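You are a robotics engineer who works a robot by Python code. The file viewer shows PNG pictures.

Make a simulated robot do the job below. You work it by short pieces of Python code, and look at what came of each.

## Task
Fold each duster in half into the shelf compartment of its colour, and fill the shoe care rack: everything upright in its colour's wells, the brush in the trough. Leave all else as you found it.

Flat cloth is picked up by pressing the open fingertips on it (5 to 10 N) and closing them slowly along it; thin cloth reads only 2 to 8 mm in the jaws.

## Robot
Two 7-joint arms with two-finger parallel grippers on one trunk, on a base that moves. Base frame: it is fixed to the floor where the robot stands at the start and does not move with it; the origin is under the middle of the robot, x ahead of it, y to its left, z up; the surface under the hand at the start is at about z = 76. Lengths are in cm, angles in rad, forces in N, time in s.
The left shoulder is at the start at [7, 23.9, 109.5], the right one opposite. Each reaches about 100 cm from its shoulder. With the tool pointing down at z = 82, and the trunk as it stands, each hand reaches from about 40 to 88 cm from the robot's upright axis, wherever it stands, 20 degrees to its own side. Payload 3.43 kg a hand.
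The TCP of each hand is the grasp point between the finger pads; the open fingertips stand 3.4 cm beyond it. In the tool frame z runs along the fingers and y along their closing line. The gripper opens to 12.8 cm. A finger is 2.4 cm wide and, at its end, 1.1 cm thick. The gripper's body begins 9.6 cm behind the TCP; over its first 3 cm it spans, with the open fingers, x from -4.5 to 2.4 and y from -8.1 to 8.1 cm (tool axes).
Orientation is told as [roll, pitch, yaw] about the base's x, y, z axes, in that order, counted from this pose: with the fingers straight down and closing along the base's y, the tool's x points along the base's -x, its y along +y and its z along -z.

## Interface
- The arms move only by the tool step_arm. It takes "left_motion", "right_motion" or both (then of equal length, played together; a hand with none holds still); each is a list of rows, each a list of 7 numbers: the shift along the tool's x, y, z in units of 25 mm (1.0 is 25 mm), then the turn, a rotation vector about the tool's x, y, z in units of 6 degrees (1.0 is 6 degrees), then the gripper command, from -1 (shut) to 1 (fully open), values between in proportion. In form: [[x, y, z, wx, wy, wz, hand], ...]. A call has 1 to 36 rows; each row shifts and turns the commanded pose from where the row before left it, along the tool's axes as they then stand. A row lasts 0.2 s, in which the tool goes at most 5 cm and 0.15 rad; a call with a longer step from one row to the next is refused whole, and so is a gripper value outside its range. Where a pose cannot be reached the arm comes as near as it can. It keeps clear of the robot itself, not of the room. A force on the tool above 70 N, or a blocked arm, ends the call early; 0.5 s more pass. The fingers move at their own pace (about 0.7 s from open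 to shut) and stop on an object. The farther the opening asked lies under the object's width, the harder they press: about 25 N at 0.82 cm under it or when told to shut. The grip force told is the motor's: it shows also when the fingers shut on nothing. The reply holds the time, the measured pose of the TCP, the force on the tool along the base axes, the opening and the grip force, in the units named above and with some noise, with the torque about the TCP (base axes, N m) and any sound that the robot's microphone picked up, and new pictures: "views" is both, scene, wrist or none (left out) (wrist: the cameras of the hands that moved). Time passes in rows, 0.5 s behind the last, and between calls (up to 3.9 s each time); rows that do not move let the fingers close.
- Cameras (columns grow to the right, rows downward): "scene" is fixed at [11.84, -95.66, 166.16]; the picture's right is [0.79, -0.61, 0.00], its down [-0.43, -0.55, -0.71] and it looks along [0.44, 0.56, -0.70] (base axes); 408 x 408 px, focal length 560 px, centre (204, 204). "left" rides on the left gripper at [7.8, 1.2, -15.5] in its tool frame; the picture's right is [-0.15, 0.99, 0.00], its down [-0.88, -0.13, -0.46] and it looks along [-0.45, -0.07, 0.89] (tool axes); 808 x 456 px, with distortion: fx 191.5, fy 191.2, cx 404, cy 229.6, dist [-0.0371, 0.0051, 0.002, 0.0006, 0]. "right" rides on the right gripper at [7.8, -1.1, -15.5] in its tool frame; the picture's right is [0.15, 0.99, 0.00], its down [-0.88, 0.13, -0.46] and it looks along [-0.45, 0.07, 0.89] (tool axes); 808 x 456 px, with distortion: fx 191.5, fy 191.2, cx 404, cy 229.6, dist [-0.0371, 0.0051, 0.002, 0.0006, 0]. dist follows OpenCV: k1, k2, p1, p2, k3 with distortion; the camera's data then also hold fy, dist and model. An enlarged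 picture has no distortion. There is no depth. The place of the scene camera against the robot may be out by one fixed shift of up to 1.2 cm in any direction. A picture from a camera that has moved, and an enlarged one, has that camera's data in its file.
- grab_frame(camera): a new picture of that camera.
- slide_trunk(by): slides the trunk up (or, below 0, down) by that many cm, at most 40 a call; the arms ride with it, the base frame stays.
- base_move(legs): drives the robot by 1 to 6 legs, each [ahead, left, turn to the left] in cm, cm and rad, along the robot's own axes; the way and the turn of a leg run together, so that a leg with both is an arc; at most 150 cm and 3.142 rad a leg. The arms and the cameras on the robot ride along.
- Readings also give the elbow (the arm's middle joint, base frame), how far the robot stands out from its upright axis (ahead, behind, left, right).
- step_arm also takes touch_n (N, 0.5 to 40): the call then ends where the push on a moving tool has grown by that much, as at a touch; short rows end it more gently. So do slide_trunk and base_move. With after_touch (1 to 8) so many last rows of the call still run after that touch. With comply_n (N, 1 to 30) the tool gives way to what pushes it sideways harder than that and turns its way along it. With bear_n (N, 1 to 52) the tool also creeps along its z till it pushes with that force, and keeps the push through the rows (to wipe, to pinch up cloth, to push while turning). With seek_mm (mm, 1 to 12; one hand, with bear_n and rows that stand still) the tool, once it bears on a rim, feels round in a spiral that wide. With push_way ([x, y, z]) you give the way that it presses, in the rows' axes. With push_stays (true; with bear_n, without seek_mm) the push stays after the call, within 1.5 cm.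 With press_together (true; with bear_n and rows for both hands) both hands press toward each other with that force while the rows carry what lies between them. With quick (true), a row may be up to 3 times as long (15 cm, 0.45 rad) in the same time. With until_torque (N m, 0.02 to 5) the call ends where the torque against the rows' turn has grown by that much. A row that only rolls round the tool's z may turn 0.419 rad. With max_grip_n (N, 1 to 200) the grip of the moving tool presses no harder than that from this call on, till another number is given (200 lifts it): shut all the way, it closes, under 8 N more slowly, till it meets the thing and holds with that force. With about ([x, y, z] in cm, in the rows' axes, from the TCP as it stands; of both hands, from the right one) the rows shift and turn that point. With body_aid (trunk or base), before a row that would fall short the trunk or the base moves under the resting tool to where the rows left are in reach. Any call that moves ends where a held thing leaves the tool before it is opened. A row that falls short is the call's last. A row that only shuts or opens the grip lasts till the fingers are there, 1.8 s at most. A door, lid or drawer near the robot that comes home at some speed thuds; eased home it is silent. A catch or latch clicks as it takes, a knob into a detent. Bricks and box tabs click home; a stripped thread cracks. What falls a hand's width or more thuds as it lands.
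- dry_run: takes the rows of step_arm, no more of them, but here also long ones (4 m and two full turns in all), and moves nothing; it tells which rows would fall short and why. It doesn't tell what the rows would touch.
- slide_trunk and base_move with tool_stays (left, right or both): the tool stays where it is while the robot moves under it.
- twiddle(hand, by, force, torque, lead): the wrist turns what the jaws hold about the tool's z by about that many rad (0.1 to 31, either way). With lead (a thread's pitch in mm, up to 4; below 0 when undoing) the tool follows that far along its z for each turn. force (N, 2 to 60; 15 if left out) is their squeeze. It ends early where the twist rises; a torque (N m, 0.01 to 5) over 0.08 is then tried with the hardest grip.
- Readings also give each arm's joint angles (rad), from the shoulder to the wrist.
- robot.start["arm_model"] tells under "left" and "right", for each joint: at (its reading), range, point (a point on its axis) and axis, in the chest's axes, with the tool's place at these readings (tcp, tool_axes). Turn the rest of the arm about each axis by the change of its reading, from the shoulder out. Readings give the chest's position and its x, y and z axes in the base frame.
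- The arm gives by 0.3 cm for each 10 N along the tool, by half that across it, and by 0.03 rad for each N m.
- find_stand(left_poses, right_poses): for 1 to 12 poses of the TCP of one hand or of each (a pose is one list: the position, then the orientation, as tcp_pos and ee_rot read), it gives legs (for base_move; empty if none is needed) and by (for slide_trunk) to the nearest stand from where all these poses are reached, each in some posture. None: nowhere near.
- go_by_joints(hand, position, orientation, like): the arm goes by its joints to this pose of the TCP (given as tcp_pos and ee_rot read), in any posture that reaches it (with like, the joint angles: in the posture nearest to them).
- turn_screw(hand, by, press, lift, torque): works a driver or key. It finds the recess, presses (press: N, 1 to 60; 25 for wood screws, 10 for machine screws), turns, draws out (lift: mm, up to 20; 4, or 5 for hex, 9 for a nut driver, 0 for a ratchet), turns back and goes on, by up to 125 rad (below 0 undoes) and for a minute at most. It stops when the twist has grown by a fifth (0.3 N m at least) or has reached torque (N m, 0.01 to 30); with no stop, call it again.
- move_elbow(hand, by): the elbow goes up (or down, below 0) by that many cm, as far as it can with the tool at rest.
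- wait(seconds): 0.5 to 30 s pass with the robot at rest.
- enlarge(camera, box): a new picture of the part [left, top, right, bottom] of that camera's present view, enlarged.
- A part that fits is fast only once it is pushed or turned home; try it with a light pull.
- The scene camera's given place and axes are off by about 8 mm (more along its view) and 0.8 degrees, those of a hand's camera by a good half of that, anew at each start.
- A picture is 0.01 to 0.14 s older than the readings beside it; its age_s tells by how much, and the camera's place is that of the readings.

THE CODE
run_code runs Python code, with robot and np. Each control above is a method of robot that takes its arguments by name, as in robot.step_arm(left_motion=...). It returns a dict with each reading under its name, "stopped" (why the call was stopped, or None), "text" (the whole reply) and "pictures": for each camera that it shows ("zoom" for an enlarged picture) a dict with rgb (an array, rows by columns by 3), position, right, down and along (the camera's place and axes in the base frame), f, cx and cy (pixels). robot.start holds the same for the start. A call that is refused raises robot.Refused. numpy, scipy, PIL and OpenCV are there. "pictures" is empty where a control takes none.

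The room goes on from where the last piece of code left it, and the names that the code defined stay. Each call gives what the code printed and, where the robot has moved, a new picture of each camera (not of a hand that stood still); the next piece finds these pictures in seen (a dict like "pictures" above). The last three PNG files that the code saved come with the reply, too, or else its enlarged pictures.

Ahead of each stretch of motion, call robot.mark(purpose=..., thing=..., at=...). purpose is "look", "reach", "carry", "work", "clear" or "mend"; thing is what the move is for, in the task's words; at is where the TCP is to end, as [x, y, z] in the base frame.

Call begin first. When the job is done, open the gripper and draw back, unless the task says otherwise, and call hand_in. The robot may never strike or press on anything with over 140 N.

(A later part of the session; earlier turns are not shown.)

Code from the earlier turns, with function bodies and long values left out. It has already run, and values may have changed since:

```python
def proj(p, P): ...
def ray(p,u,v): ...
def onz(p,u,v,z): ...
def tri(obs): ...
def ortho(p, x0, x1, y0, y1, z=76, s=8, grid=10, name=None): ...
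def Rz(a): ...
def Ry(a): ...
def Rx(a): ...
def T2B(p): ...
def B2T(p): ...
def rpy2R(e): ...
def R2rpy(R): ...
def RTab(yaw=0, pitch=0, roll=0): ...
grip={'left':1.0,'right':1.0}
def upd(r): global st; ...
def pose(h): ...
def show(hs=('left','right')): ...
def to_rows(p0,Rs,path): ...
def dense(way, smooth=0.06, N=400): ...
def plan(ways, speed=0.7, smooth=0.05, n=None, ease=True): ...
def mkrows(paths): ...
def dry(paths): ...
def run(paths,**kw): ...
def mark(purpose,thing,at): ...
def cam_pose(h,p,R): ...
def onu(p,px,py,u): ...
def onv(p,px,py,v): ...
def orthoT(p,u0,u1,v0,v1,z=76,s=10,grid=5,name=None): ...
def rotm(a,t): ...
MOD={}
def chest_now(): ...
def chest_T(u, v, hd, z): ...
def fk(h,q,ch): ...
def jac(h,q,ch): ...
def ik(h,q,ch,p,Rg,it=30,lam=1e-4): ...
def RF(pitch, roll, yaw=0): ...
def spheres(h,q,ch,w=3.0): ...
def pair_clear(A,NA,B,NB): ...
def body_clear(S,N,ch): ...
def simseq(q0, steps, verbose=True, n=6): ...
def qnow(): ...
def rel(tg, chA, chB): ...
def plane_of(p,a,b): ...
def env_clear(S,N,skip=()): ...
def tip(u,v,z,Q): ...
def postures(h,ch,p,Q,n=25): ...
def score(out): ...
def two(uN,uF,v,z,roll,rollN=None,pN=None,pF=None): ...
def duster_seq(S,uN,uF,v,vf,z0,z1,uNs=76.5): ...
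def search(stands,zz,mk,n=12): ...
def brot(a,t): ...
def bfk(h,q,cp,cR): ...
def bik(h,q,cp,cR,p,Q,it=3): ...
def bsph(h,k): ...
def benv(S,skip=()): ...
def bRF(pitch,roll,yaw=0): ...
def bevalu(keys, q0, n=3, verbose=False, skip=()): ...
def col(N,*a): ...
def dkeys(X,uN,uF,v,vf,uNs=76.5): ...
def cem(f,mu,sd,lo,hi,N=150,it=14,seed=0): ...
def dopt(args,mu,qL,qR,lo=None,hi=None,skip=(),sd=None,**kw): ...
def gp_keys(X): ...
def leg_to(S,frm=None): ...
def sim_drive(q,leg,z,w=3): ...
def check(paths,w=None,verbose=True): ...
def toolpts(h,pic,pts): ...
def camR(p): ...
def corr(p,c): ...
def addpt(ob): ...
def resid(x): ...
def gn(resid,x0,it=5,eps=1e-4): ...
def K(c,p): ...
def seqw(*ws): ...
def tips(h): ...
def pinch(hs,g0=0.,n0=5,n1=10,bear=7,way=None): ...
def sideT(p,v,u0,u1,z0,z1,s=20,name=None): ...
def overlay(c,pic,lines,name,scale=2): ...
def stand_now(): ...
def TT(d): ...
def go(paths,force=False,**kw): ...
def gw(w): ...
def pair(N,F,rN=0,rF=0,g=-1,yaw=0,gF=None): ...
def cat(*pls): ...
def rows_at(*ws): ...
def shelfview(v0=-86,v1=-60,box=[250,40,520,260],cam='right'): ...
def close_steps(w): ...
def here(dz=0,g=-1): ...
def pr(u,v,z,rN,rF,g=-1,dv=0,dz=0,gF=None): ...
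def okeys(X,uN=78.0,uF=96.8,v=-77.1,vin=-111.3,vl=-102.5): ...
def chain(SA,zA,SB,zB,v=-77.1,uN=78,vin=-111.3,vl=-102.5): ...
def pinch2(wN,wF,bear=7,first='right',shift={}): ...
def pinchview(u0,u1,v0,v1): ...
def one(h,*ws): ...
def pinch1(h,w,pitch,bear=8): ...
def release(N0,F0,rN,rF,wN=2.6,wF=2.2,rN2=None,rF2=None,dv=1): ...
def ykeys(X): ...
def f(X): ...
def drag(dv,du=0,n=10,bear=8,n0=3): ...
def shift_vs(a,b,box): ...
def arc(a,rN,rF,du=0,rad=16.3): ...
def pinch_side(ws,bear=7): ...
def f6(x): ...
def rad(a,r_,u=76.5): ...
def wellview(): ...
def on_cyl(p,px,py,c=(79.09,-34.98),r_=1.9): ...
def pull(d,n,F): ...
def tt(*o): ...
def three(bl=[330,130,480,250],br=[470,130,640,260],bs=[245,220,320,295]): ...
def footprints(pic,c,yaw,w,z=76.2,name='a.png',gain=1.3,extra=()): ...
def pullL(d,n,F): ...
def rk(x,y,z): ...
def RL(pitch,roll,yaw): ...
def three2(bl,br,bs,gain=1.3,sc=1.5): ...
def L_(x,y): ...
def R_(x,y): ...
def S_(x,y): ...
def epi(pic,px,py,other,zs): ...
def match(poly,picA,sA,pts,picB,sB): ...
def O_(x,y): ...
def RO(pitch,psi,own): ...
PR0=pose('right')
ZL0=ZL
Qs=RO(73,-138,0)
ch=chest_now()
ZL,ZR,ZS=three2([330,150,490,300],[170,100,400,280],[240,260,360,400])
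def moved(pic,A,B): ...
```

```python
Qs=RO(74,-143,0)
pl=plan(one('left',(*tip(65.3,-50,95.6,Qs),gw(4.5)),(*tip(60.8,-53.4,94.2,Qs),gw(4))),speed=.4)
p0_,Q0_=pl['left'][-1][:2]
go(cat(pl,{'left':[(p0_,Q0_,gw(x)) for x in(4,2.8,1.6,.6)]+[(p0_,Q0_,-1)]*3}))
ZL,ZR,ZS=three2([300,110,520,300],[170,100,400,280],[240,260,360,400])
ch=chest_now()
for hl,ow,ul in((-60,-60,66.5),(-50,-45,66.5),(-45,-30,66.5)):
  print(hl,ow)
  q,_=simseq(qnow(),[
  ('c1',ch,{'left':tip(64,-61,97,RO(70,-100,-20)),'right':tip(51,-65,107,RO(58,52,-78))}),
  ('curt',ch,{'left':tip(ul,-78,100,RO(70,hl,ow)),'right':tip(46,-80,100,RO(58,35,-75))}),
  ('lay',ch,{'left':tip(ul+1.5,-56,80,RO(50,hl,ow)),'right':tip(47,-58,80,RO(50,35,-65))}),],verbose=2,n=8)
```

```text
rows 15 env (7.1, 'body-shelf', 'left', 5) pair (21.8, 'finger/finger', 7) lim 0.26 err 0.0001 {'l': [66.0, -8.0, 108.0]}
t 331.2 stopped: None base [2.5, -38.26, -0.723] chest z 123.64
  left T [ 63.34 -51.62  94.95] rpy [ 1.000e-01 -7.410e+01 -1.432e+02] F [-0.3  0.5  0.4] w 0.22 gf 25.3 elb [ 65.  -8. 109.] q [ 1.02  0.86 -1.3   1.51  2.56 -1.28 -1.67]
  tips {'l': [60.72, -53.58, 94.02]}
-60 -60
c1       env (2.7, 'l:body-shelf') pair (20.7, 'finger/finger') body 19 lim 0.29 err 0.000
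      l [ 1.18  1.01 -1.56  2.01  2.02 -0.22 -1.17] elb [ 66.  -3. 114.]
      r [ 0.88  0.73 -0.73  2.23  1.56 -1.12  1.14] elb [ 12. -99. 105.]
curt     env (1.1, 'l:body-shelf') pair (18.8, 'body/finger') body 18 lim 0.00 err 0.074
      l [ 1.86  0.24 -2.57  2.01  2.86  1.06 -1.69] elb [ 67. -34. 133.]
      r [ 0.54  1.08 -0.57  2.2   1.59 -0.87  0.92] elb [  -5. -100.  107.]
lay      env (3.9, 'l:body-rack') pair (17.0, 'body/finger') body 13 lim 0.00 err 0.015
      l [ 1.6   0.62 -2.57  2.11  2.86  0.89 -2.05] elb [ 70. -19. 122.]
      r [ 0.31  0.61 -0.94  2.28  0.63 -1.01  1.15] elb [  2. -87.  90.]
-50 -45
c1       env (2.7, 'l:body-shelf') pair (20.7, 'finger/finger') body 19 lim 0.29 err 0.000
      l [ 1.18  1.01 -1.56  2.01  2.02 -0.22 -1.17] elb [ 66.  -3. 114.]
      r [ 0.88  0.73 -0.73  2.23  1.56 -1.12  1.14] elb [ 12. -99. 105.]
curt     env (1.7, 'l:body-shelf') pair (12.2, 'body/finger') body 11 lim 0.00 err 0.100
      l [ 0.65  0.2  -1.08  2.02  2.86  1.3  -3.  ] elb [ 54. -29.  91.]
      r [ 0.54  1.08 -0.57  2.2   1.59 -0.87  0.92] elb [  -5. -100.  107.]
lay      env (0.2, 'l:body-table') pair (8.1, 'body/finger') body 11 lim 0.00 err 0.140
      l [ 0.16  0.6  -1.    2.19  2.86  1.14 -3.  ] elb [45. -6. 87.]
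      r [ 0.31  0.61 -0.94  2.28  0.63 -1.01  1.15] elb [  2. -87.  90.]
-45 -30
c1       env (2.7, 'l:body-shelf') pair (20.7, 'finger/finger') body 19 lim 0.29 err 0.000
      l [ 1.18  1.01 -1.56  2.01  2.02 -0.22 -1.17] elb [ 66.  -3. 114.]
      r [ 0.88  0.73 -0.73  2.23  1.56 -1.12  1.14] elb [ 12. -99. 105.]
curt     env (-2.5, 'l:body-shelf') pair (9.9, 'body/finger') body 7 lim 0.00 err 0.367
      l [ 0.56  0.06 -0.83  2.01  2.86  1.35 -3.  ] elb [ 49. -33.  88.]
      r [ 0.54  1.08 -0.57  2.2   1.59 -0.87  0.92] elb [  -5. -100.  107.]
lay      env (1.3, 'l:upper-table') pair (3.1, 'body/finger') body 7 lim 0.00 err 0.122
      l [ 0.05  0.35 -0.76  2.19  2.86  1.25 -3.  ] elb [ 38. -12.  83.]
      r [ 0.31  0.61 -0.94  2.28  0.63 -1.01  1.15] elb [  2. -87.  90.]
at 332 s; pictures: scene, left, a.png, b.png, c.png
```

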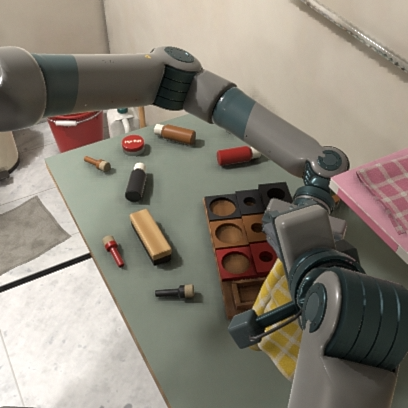

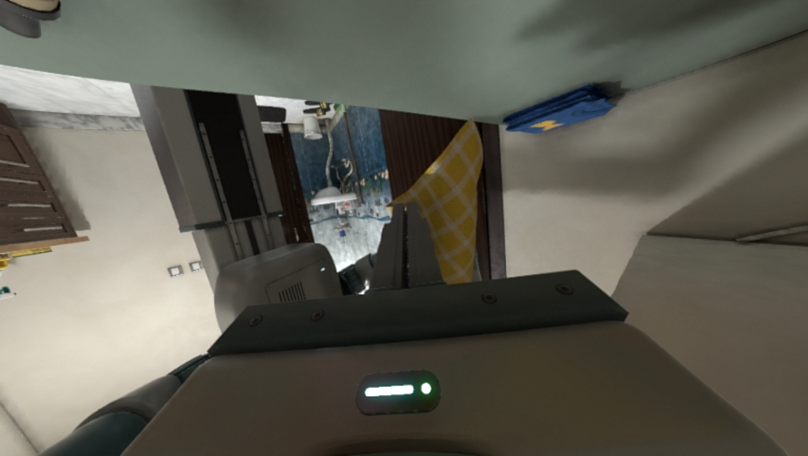

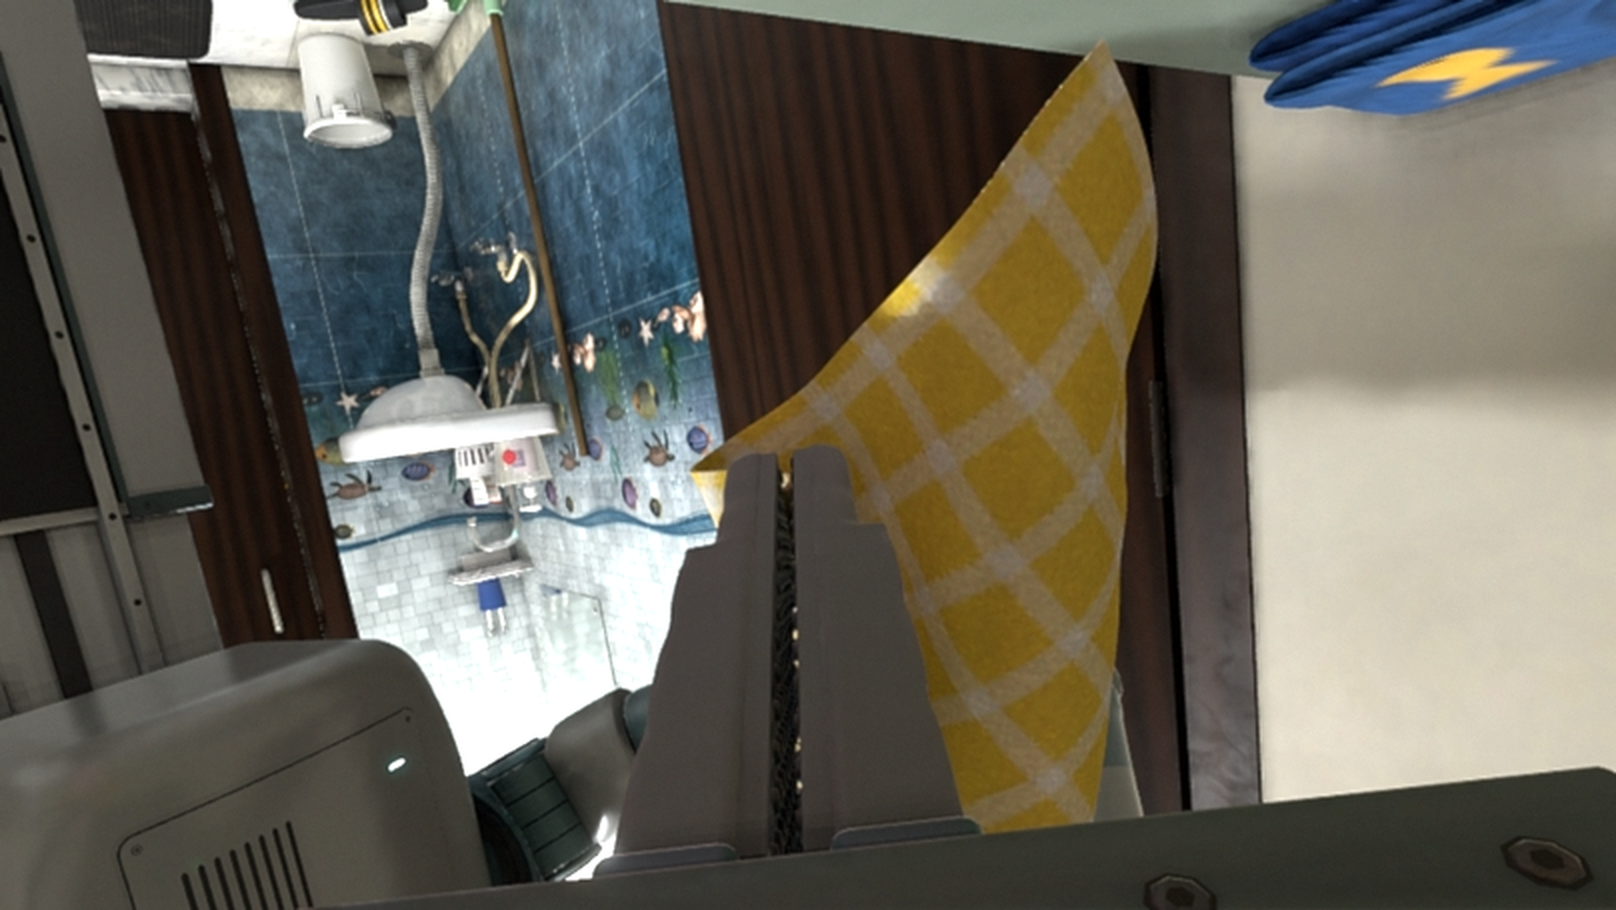

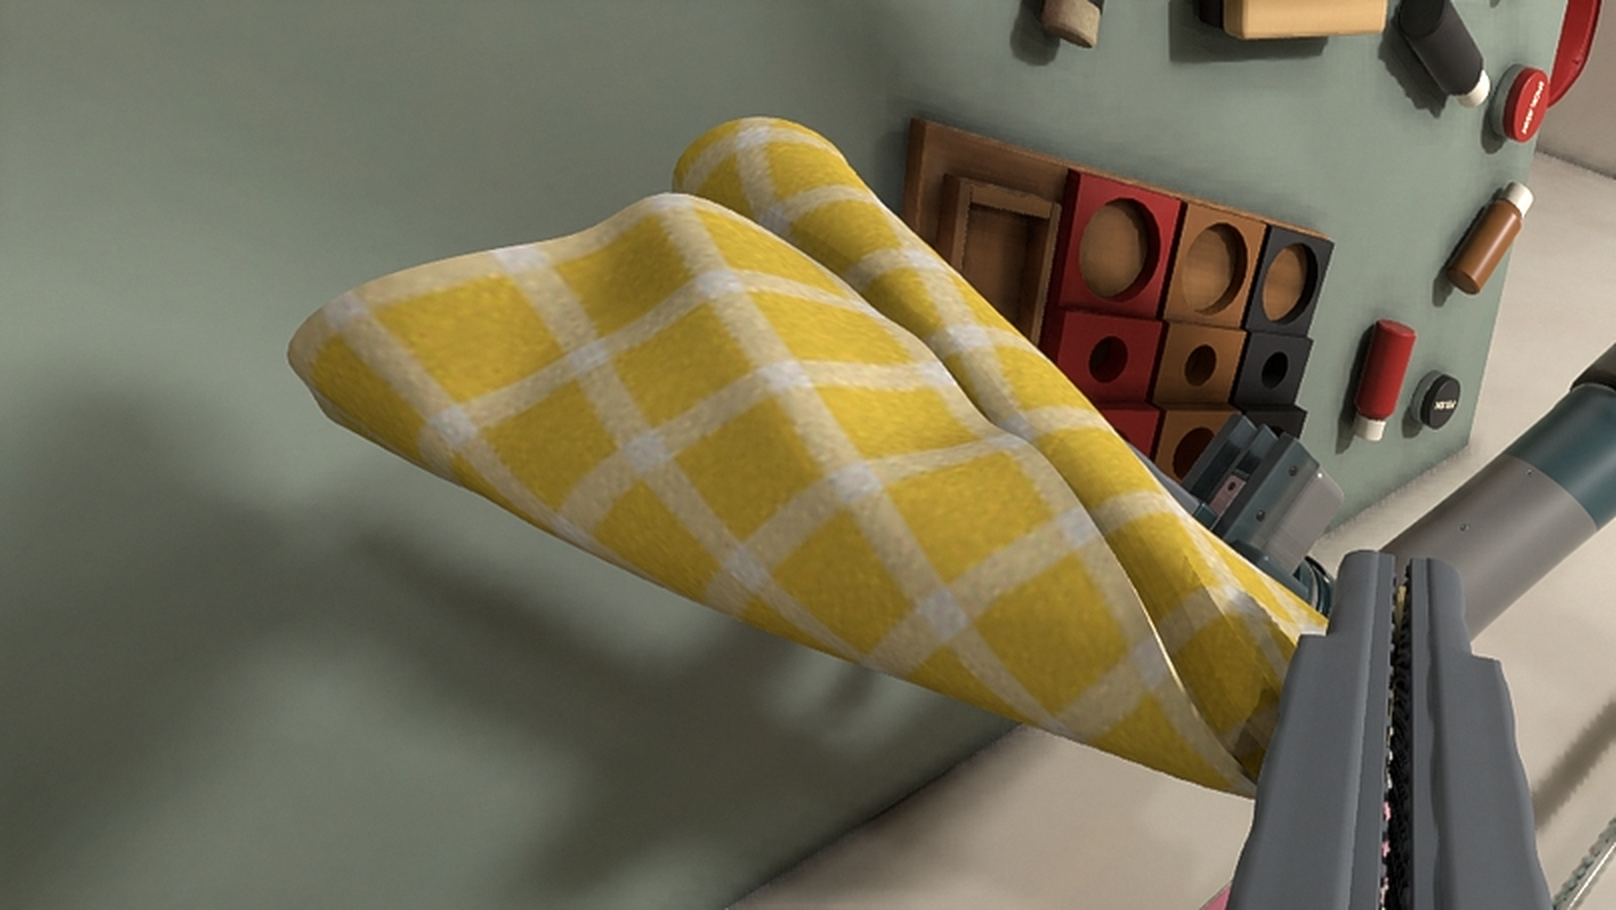

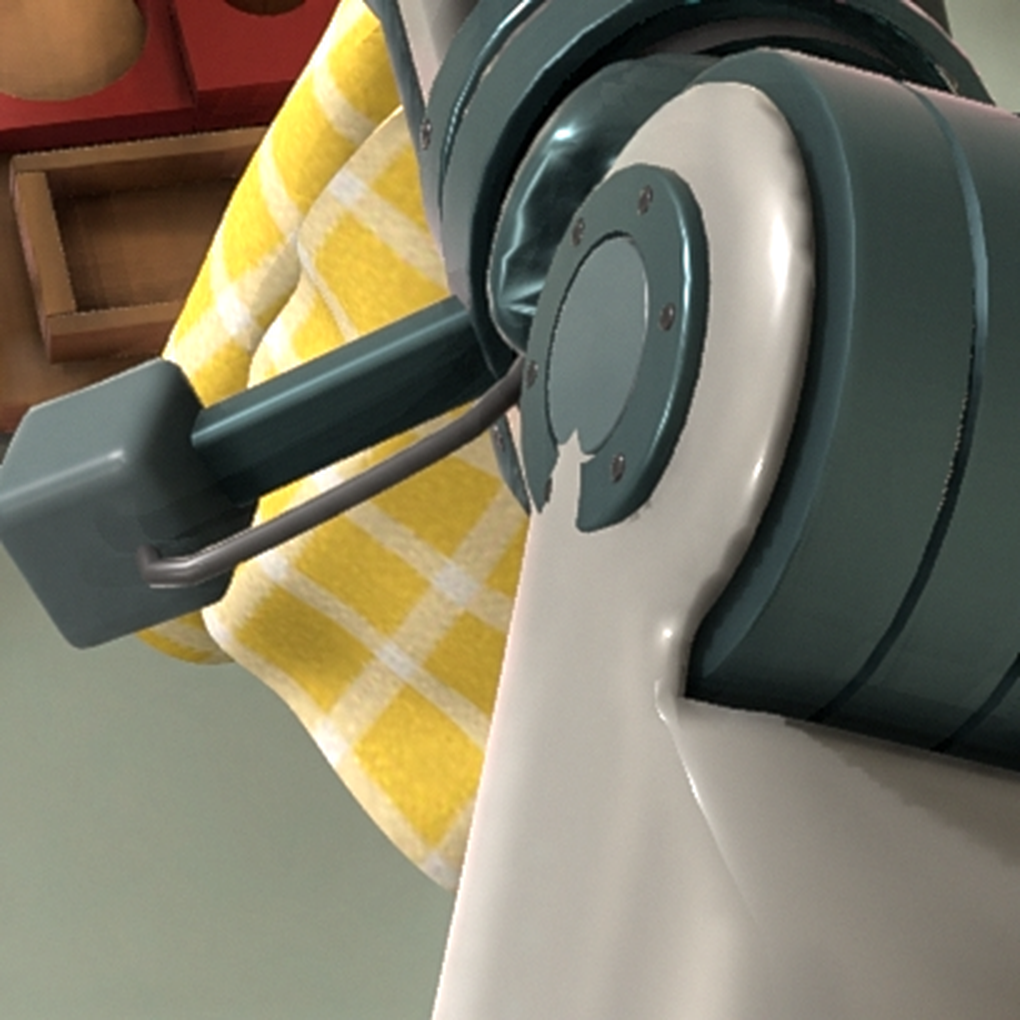

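```python
def evalp(paths,q=None,ch=None):
    q=dict(q or qnow());ch=ch or chest_now();e_=(99,);p_=(99,);m_=9;err=0;s6=9;dq=0;b_=99
    for i in range(len(next(iter(paths.values())))):
        SS={}
        for h in q:
            g=grip[h]
            if h in paths:
                qo=np.array(q[h]); q[h],e=ik(h,np.array(q[h]),ch,*paths[h][i][:2]); err=max(err,e); g=paths[h][i][2]; dq=max(dq,np.abs(q[h]-qo).max())
            SS[h]=spheres(h,q[h],ch,(g+1)*6.4); c=env_clear(*SS[h])
            if h in paths:
                if c[0]<e_[0]: e_=(*c,h,i)
                rg=MOD[h]['rng']; m_=min(m_,np.minimum(q[h]-rg[:,0],rg[:,1]-q[h]).min()); s6=min(s6,abs(q[h][5])); b_=min(b_,body_clear(*SS[h],ch))
        c=pair_clear(*SS['left'],*SS['right'])
        if c[0]<p_[0]: p_=(*c,i)
    return dict(env=e_,pair=p_,lim=round(m_,2),err=round(err,3),q6=round(s6,2),dq=round(dq,2),body=round(b_),q=q)
def exitL(p,Q): return p+Q@[-1.2,0,0.7]
def exitR(p,Q): return p+Q@[-1.2,0,3.1]
print('hem now',np.linalg.norm(exitL(*pose('left'))-exitR(*pose('right'))))
def atx(f,u,v,z,Q): return (T2B([u,v,z])-f(np.zeros(3),Q),Q,-1)
def laypaths(pc,hc,oc,uc,pl_,hl,ol):
    A=[{'left':atx(exitL,61,-60,97,RO((74+pc)/2-6,(-143+hc)/2,oc/2)),'right':atx(exitR,50.5,-66,110,RO(58,55,-78))},
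       {'left':atx(exitL,uc,-78,100.5,RO(pc,hc,oc)),'right':atx(exitR,uc-18.8,-77,100.5,RO(58,38,-75))}]
    B=[{'left':atx(exitL,uc+1,-70,91,RO((pc+pl_)/2,(hc+hl)/2,(oc+ol)/2)),'right':atx(exitR,uc+1-18.8,-69,91,RO(55,36,-70))},
       {'left':atx(exitL,68,-56,80.5,RO(pl_,hl,ol)),'right':atx(exitR,49.2,-55,80,RO(50,35,-65))}]
    return A,B
for args in((45,-70,-45,65,45,-75,-55),(40,-65,-60,65,42,-72,-60),(40,-80,-60,64.5,42,-80,-60),(35,-70,-30,65,42,-75,-55),(50,-65,-60,65,45,-70,-60)):
    A,B=laypaths(*args); r=evalp(plan(seqw(*A,*B),speed=.9,smooth=.02)); q=r.pop('q'); print(args,r,q['left'].round(2),q['right'].round(2))
```

```text
hem now 18.71700688649789
(45, -70, -45, 65, 45, -75, -55) {'env': (0.7, 'body-shelf', 'left', 6), 'pair': (15.6, 'body/finger', 9), 'lim': np.float64(0.18), 'err': np.float64(0.0), 'q6': np.float64(0.49), 'dq': np.float64(0.41), 'body': 12} [ 1.19  0.88 -1.83  1.95  0.46 -0.53 -0.07] [ 0.31  0.51 -0.97  2.25  0.55 -1.06  1.17]
(40, -65, -60, 65, 42, -72, -60) {'env': (1.1, 'body-shelf', 'left', 5), 'pair': (15.8, 'body/finger', 10), 'lim': np.float64(0.18), 'err': np.float64(0.0), 'q6': np.float64(0.55), 'dq': np.float64(0.36), 'body': 12} [ 1.2   0.86 -1.82  1.97  0.51 -0.62 -0.13] [ 0.31  0.51 -0.97  2.25  0.55 -1.06  1.17]
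(40, -80, -60, 64.5, 42, -80, -60) {'env': (-1.6, 'cam-shelf', 'left', 8), 'pair': (18.6, 'body/finger', 17), 'lim': np.float64(0.17), 'err': np.float64(0.0), 'q6': np.float64(0.51), 'dq': np.float64(0.25), 'body': 12} [ 1.21  0.87 -1.81  1.92  0.72 -0.51 -0.44] [ 0.3   0.51 -0.97  2.25  0.55 -1.06  1.17]
(35, -70, -30, 65, 42, -75, -55) {'env': (0.3, 'body-shelf', 'left', 7), 'pair': (14.0, 'body/finger', 10), 'lim': np.float64(0.18), 'err': np.float64(0.0), 'q6': np.float64(0.54), 'dq': np.float64(0.38), 'body': 12} [ 1.3   0.84 -1.96  1.95  0.49 -0.54 -0.01] [ 0.31  0.51 -0.97  2.25  0.55 -1.06  1.17]
(50, -65, -60, 65, 45, -70, -60) {'env': (1.4, 'body-shelf', 'left', 6), 'pair': (15.9, 'body/finger', 10), 'lim': np.float64(0.18), 'err': np.float64(0.0), 'q6': np.float64(0.45), 'dq': np.float64(0.44), 'body': 12} [ 1.1   0.88 -1.72  1.99  0.41 -0.64 -0.1 ] [ 0.31  0.51 -0.97  2.25  0.55 -1.06  1.17]
at 332 s; pictures: none, as the robot has not moved
```

```python
def laypaths(pc,hc,oc,uc,pl_,hl,ol):
    A=[{'left':atx(exitL,58.5,-60,96.5,RO(60,-108,-25)),'right':atx(exitR,51.5,-62,113,RO(58,58,-78))},
       {'left':atx(exitL,60,-70,99,RO(pc+2,hc-8,oc+12)),'right':atx(exitR,45.5,-71,109.5,RO(58,46,-76))},
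       {'left':atx(exitL,uc,-78,101.5,RO(pc,hc,oc)),'right':atx(exitR,uc-18.7,-77,101.5,RO(58,38,-75))}]
    B=[{'left':atx(exitL,uc+1.3,-70,91,RO((pc+pl_)/2,(hc+hl)/2,(oc+ol)/2)),'right':atx(exitR,uc+1.3-18.7,-69,91,RO(55,36,-70))},
       {'left':atx(exitL,68,-56,80.5,RO(pl_,hl,ol)),'right':atx(exitR,49.3,-55,80,RO(50,35,-65))}]
    return A,B
for args in((48,-65,-60,64.5,45,-72,-60),(48,-62,-60,65,45,-72,-60)):
    A,B=laypaths(*args); pl=plan(seqw(*A,*B),speed=.9,smooth=.02); r=evalp(pl); q=r.pop('q'); print(args,r,q['left'].round(2),q['right'].round(2))
print([round(float(np.linalg.norm(exitL(*a[:2])-exitR(*b[:2]))),1) for a,b in zip(pl['left'],pl['right'])])
```

```text
(48, -65, -60, 64.5, 45, -72, -60) {'env': (1.3, 'body-rack', 'left', 19), 'pair': (15.7, 'body/finger', 11), 'lim': np.float64(0.16), 'err': np.float64(0.0), 'q6': np.float64(0.35), 'dq': np.float64(0.51), 'body': 12} [ 1.11  0.88 -1.73  1.97  0.45 -0.61 -0.16] [ 0.31  0.5  -0.97  2.25  0.55 -1.06  1.17]
(48, -62, -60, 65, 45, -72, -60) {'env': (1.3, 'body-rack', 'left', 20), 'pair': (15.1, 'body/finger', 11), 'lim': np.float64(0.17), 'err': np.float64(0.0), 'q6': np.float64(0.37), 'dq': np.float64(0.57), 'body': 12} [ 1.11  0.88 -1.73  1.97  0.45 -0.61 -0.16] [ 0.31  0.5  -0.97  2.25  0.55 -1.06  1.17]
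[18.6, 18.5, 18.3, 18.1, 18.1, 17.9, 17.5, 17.3, 17.4, 17.7, 17.4, 17.7, 18.6, 18.7, 18.7, 18.7, 18.7, 18.7, 18.7, 18.7, 18.7]
at 332 s; pictures: none, as the robot has not moved
```

```python
A,B=laypaths(46,-65,-60,64.7,45,-72,-60)
mark('mend','yellow duster',A[-1]['left'][0])
go(plan(seqw(*A),speed=.5,smooth=.04))
upd(robot.wait(seconds=.8))
ZL,ZR,ZS=three2([100,20,700,330],[100,20,700,330],[200,200,408,408])
```

```text
rows 22 env (3.1, 'cam-shelf', 'left', 21) pair (15.5, 'body/finger', 17) lim 0.16 err 0.0001 {'l': [69.0, -29.0, 119.0], 'r': [-4.0, -100.0, 106.0]}
t 336.7 stopped: None base [2.5, -38.25, -0.723] chest z 123.38
  left T [ 65.27 -76.75 101.58] rpy [  41.9  -20.7 -133.2] F [-1.9  0.1 -0.5] w 0.18 gf 24.7 elb [ 69. -29. 118.] q [ 1.44  0.41 -1.54  1.88  0.77 -1.11 -0.01]
  right T [ 42.89 -77.97 102.77] rpy [ 57.6 -12.7 -44. ] F [1.5 0.7 0.1] w 0.21 gf 16.1 elb [  -4. -100.  106.] q [ 0.56  1.06 -0.57  2.3   1.54 -0.9   1.  ]
  tips {'l': [66.31, -78.96, 99.21], 'r': [45.17, -76.18, 100.99]}
at 338 s; pictures: scene, right, left, a.png, b.png, c.png
```

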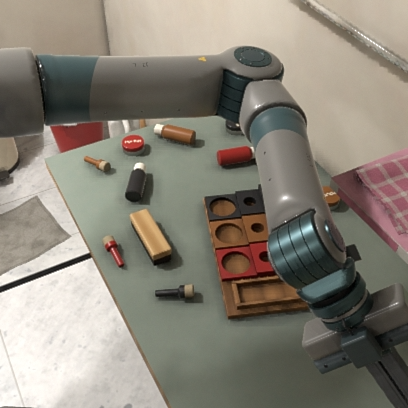

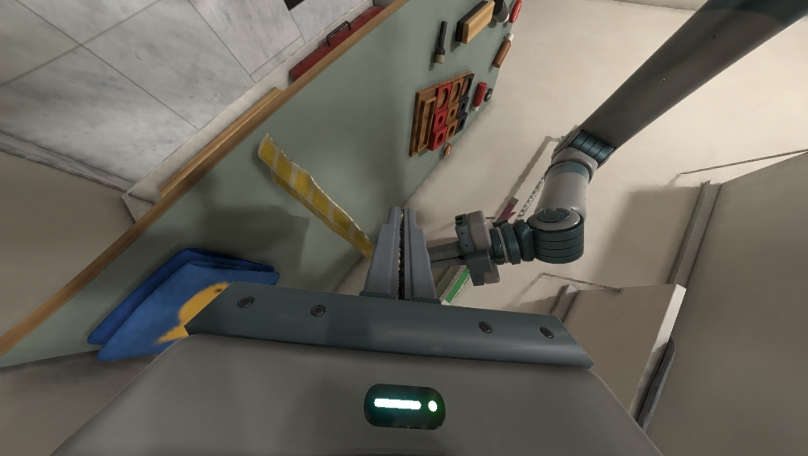

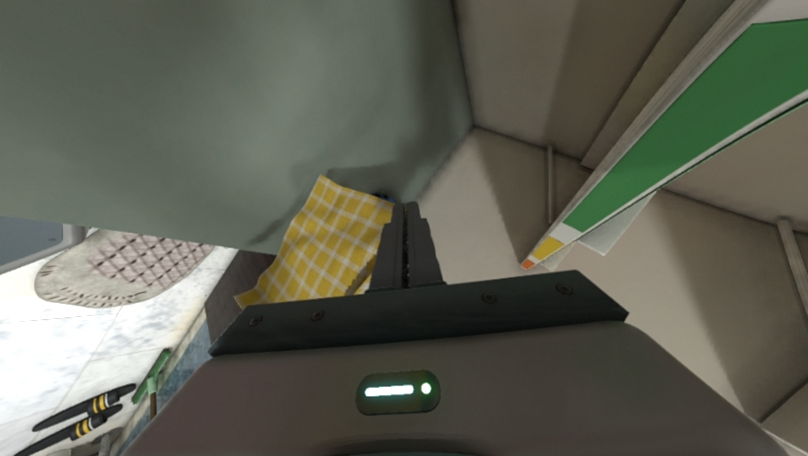

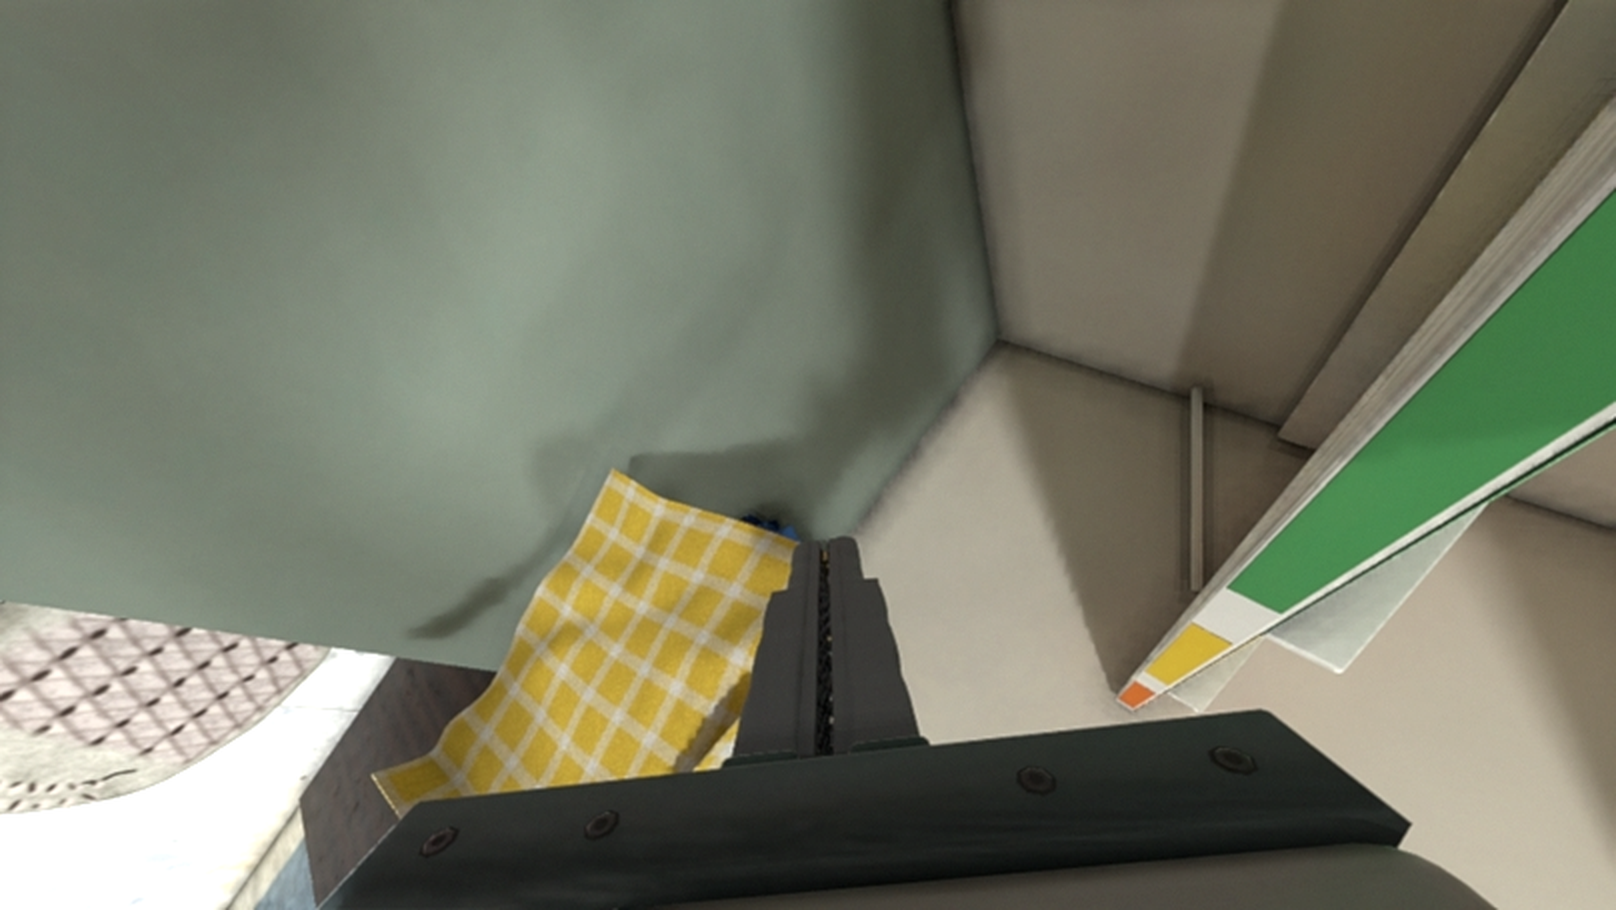

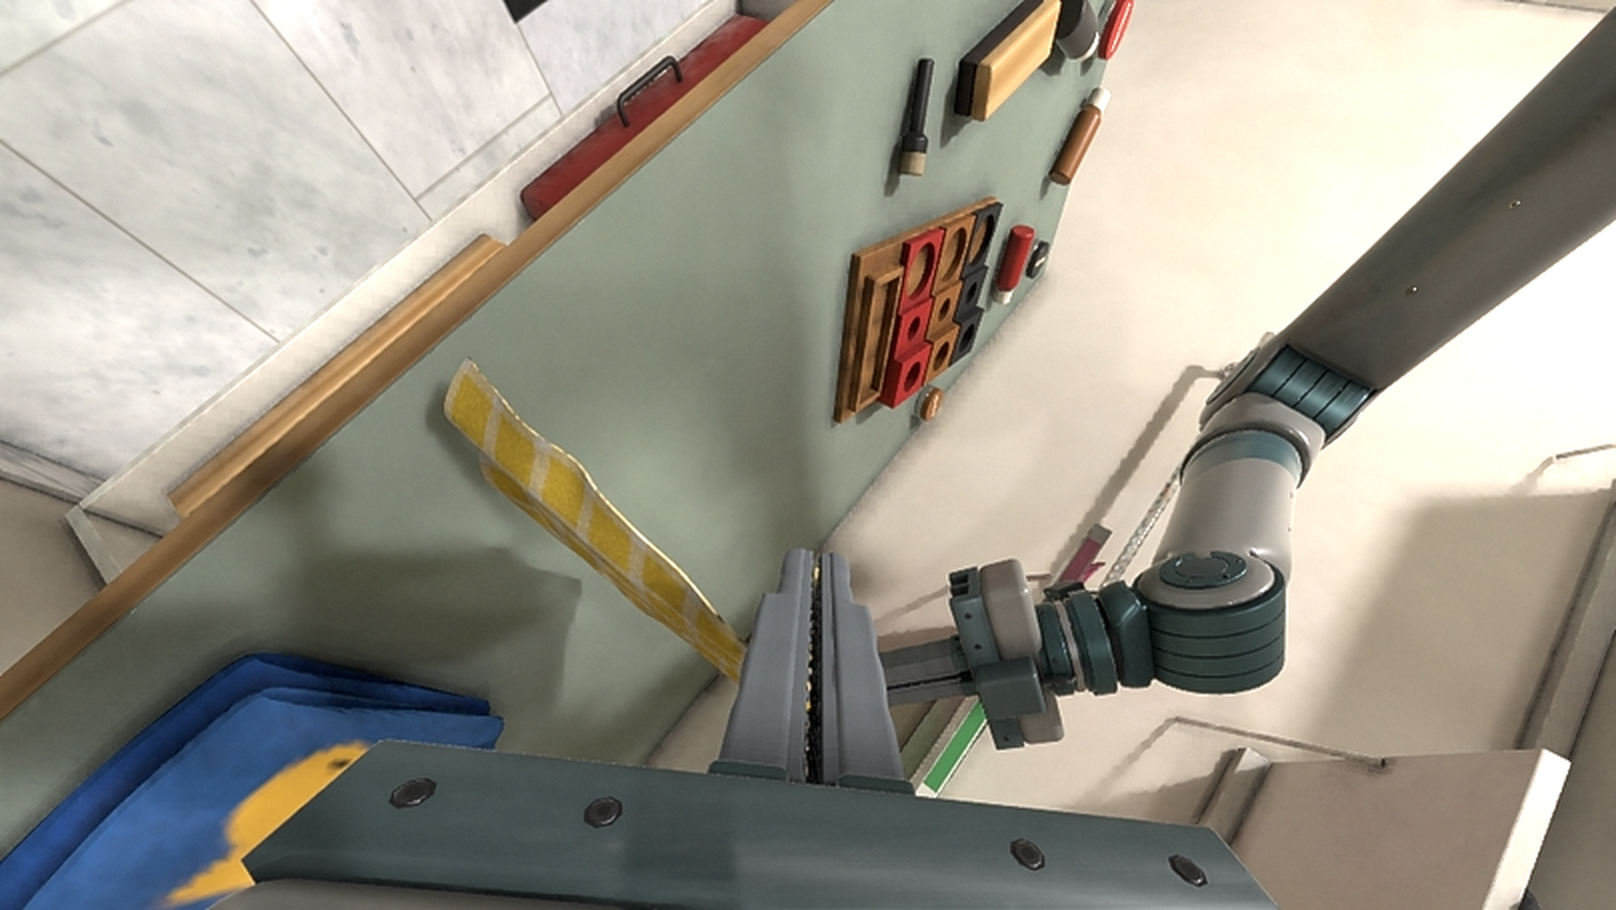

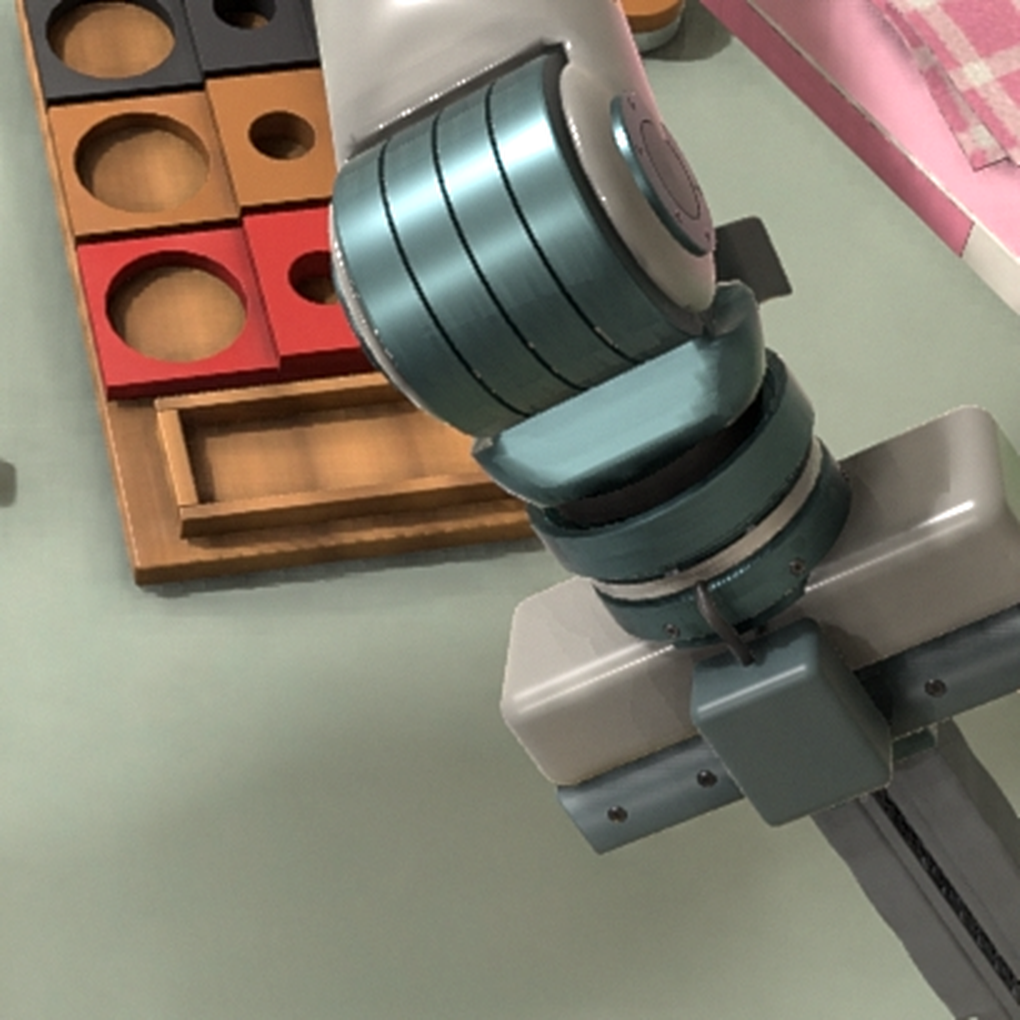

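```python
B=[]
for (u_,v_,z_),t in zip([(65,-77,98.5),(66,-71,94.7),(67,-62.5,86.5),(68,-54.5,80.6)],(.1,.35,.7,1)):
    B.append({'left':atx(exitL,u_,v_,z_,RO(46,-65-9*t,-60)),'right':atx(exitR,u_-18.55,v_+.8,z_-.9*t,RO(58-6*t,38-3*t,-75+8*t))})
mark('mend','yellow duster',B[-1]['left'][0])
go(plan(seqw(*B),speed=.45,smooth=.04))
ZL,ZR,ZS=three2([100,20,700,330],[100,20,700,330],[200,200,408,408])
```

```text
rows 17 env (0.6, 'body-rack', 'left', 16) pair (16.0, 'body/finger', 0) lim 0.16 err 0.0002 {'l': [65.0, -6.0, 110.0], 'r': [4.0, -83.0, 86.0]}
t 342.6 stopped: None base [2.5, -38.26, -0.723] chest z 123.47
  left T [ 68.66 -53.13  80.6 ] rpy [  41.9  -21.5 -141.8] F [ 0.4 -0.2 -0.4] w 0.16 gf 24.7 elb [ 65.  -5. 110.] q [ 1.07  0.94 -1.69  1.99  0.47 -0.55 -0.22]
  right T [ 46.58 -54.17  81.01] rpy [ 49.6 -17.7 -40.2] F [ 0.2 -0.4  0.3] w 0.21 gf 15.4 elb [  4. -82.  86.] q [ 0.26  0.47 -0.97  2.24  0.51 -1.04  1.19]
  tips {'l': [69.34, -55.49, 78.24], 'r': [48.77, -52.63, 78.91]}
at 343 s; pictures: scene, right, left, a.png, b.png, c.png
```

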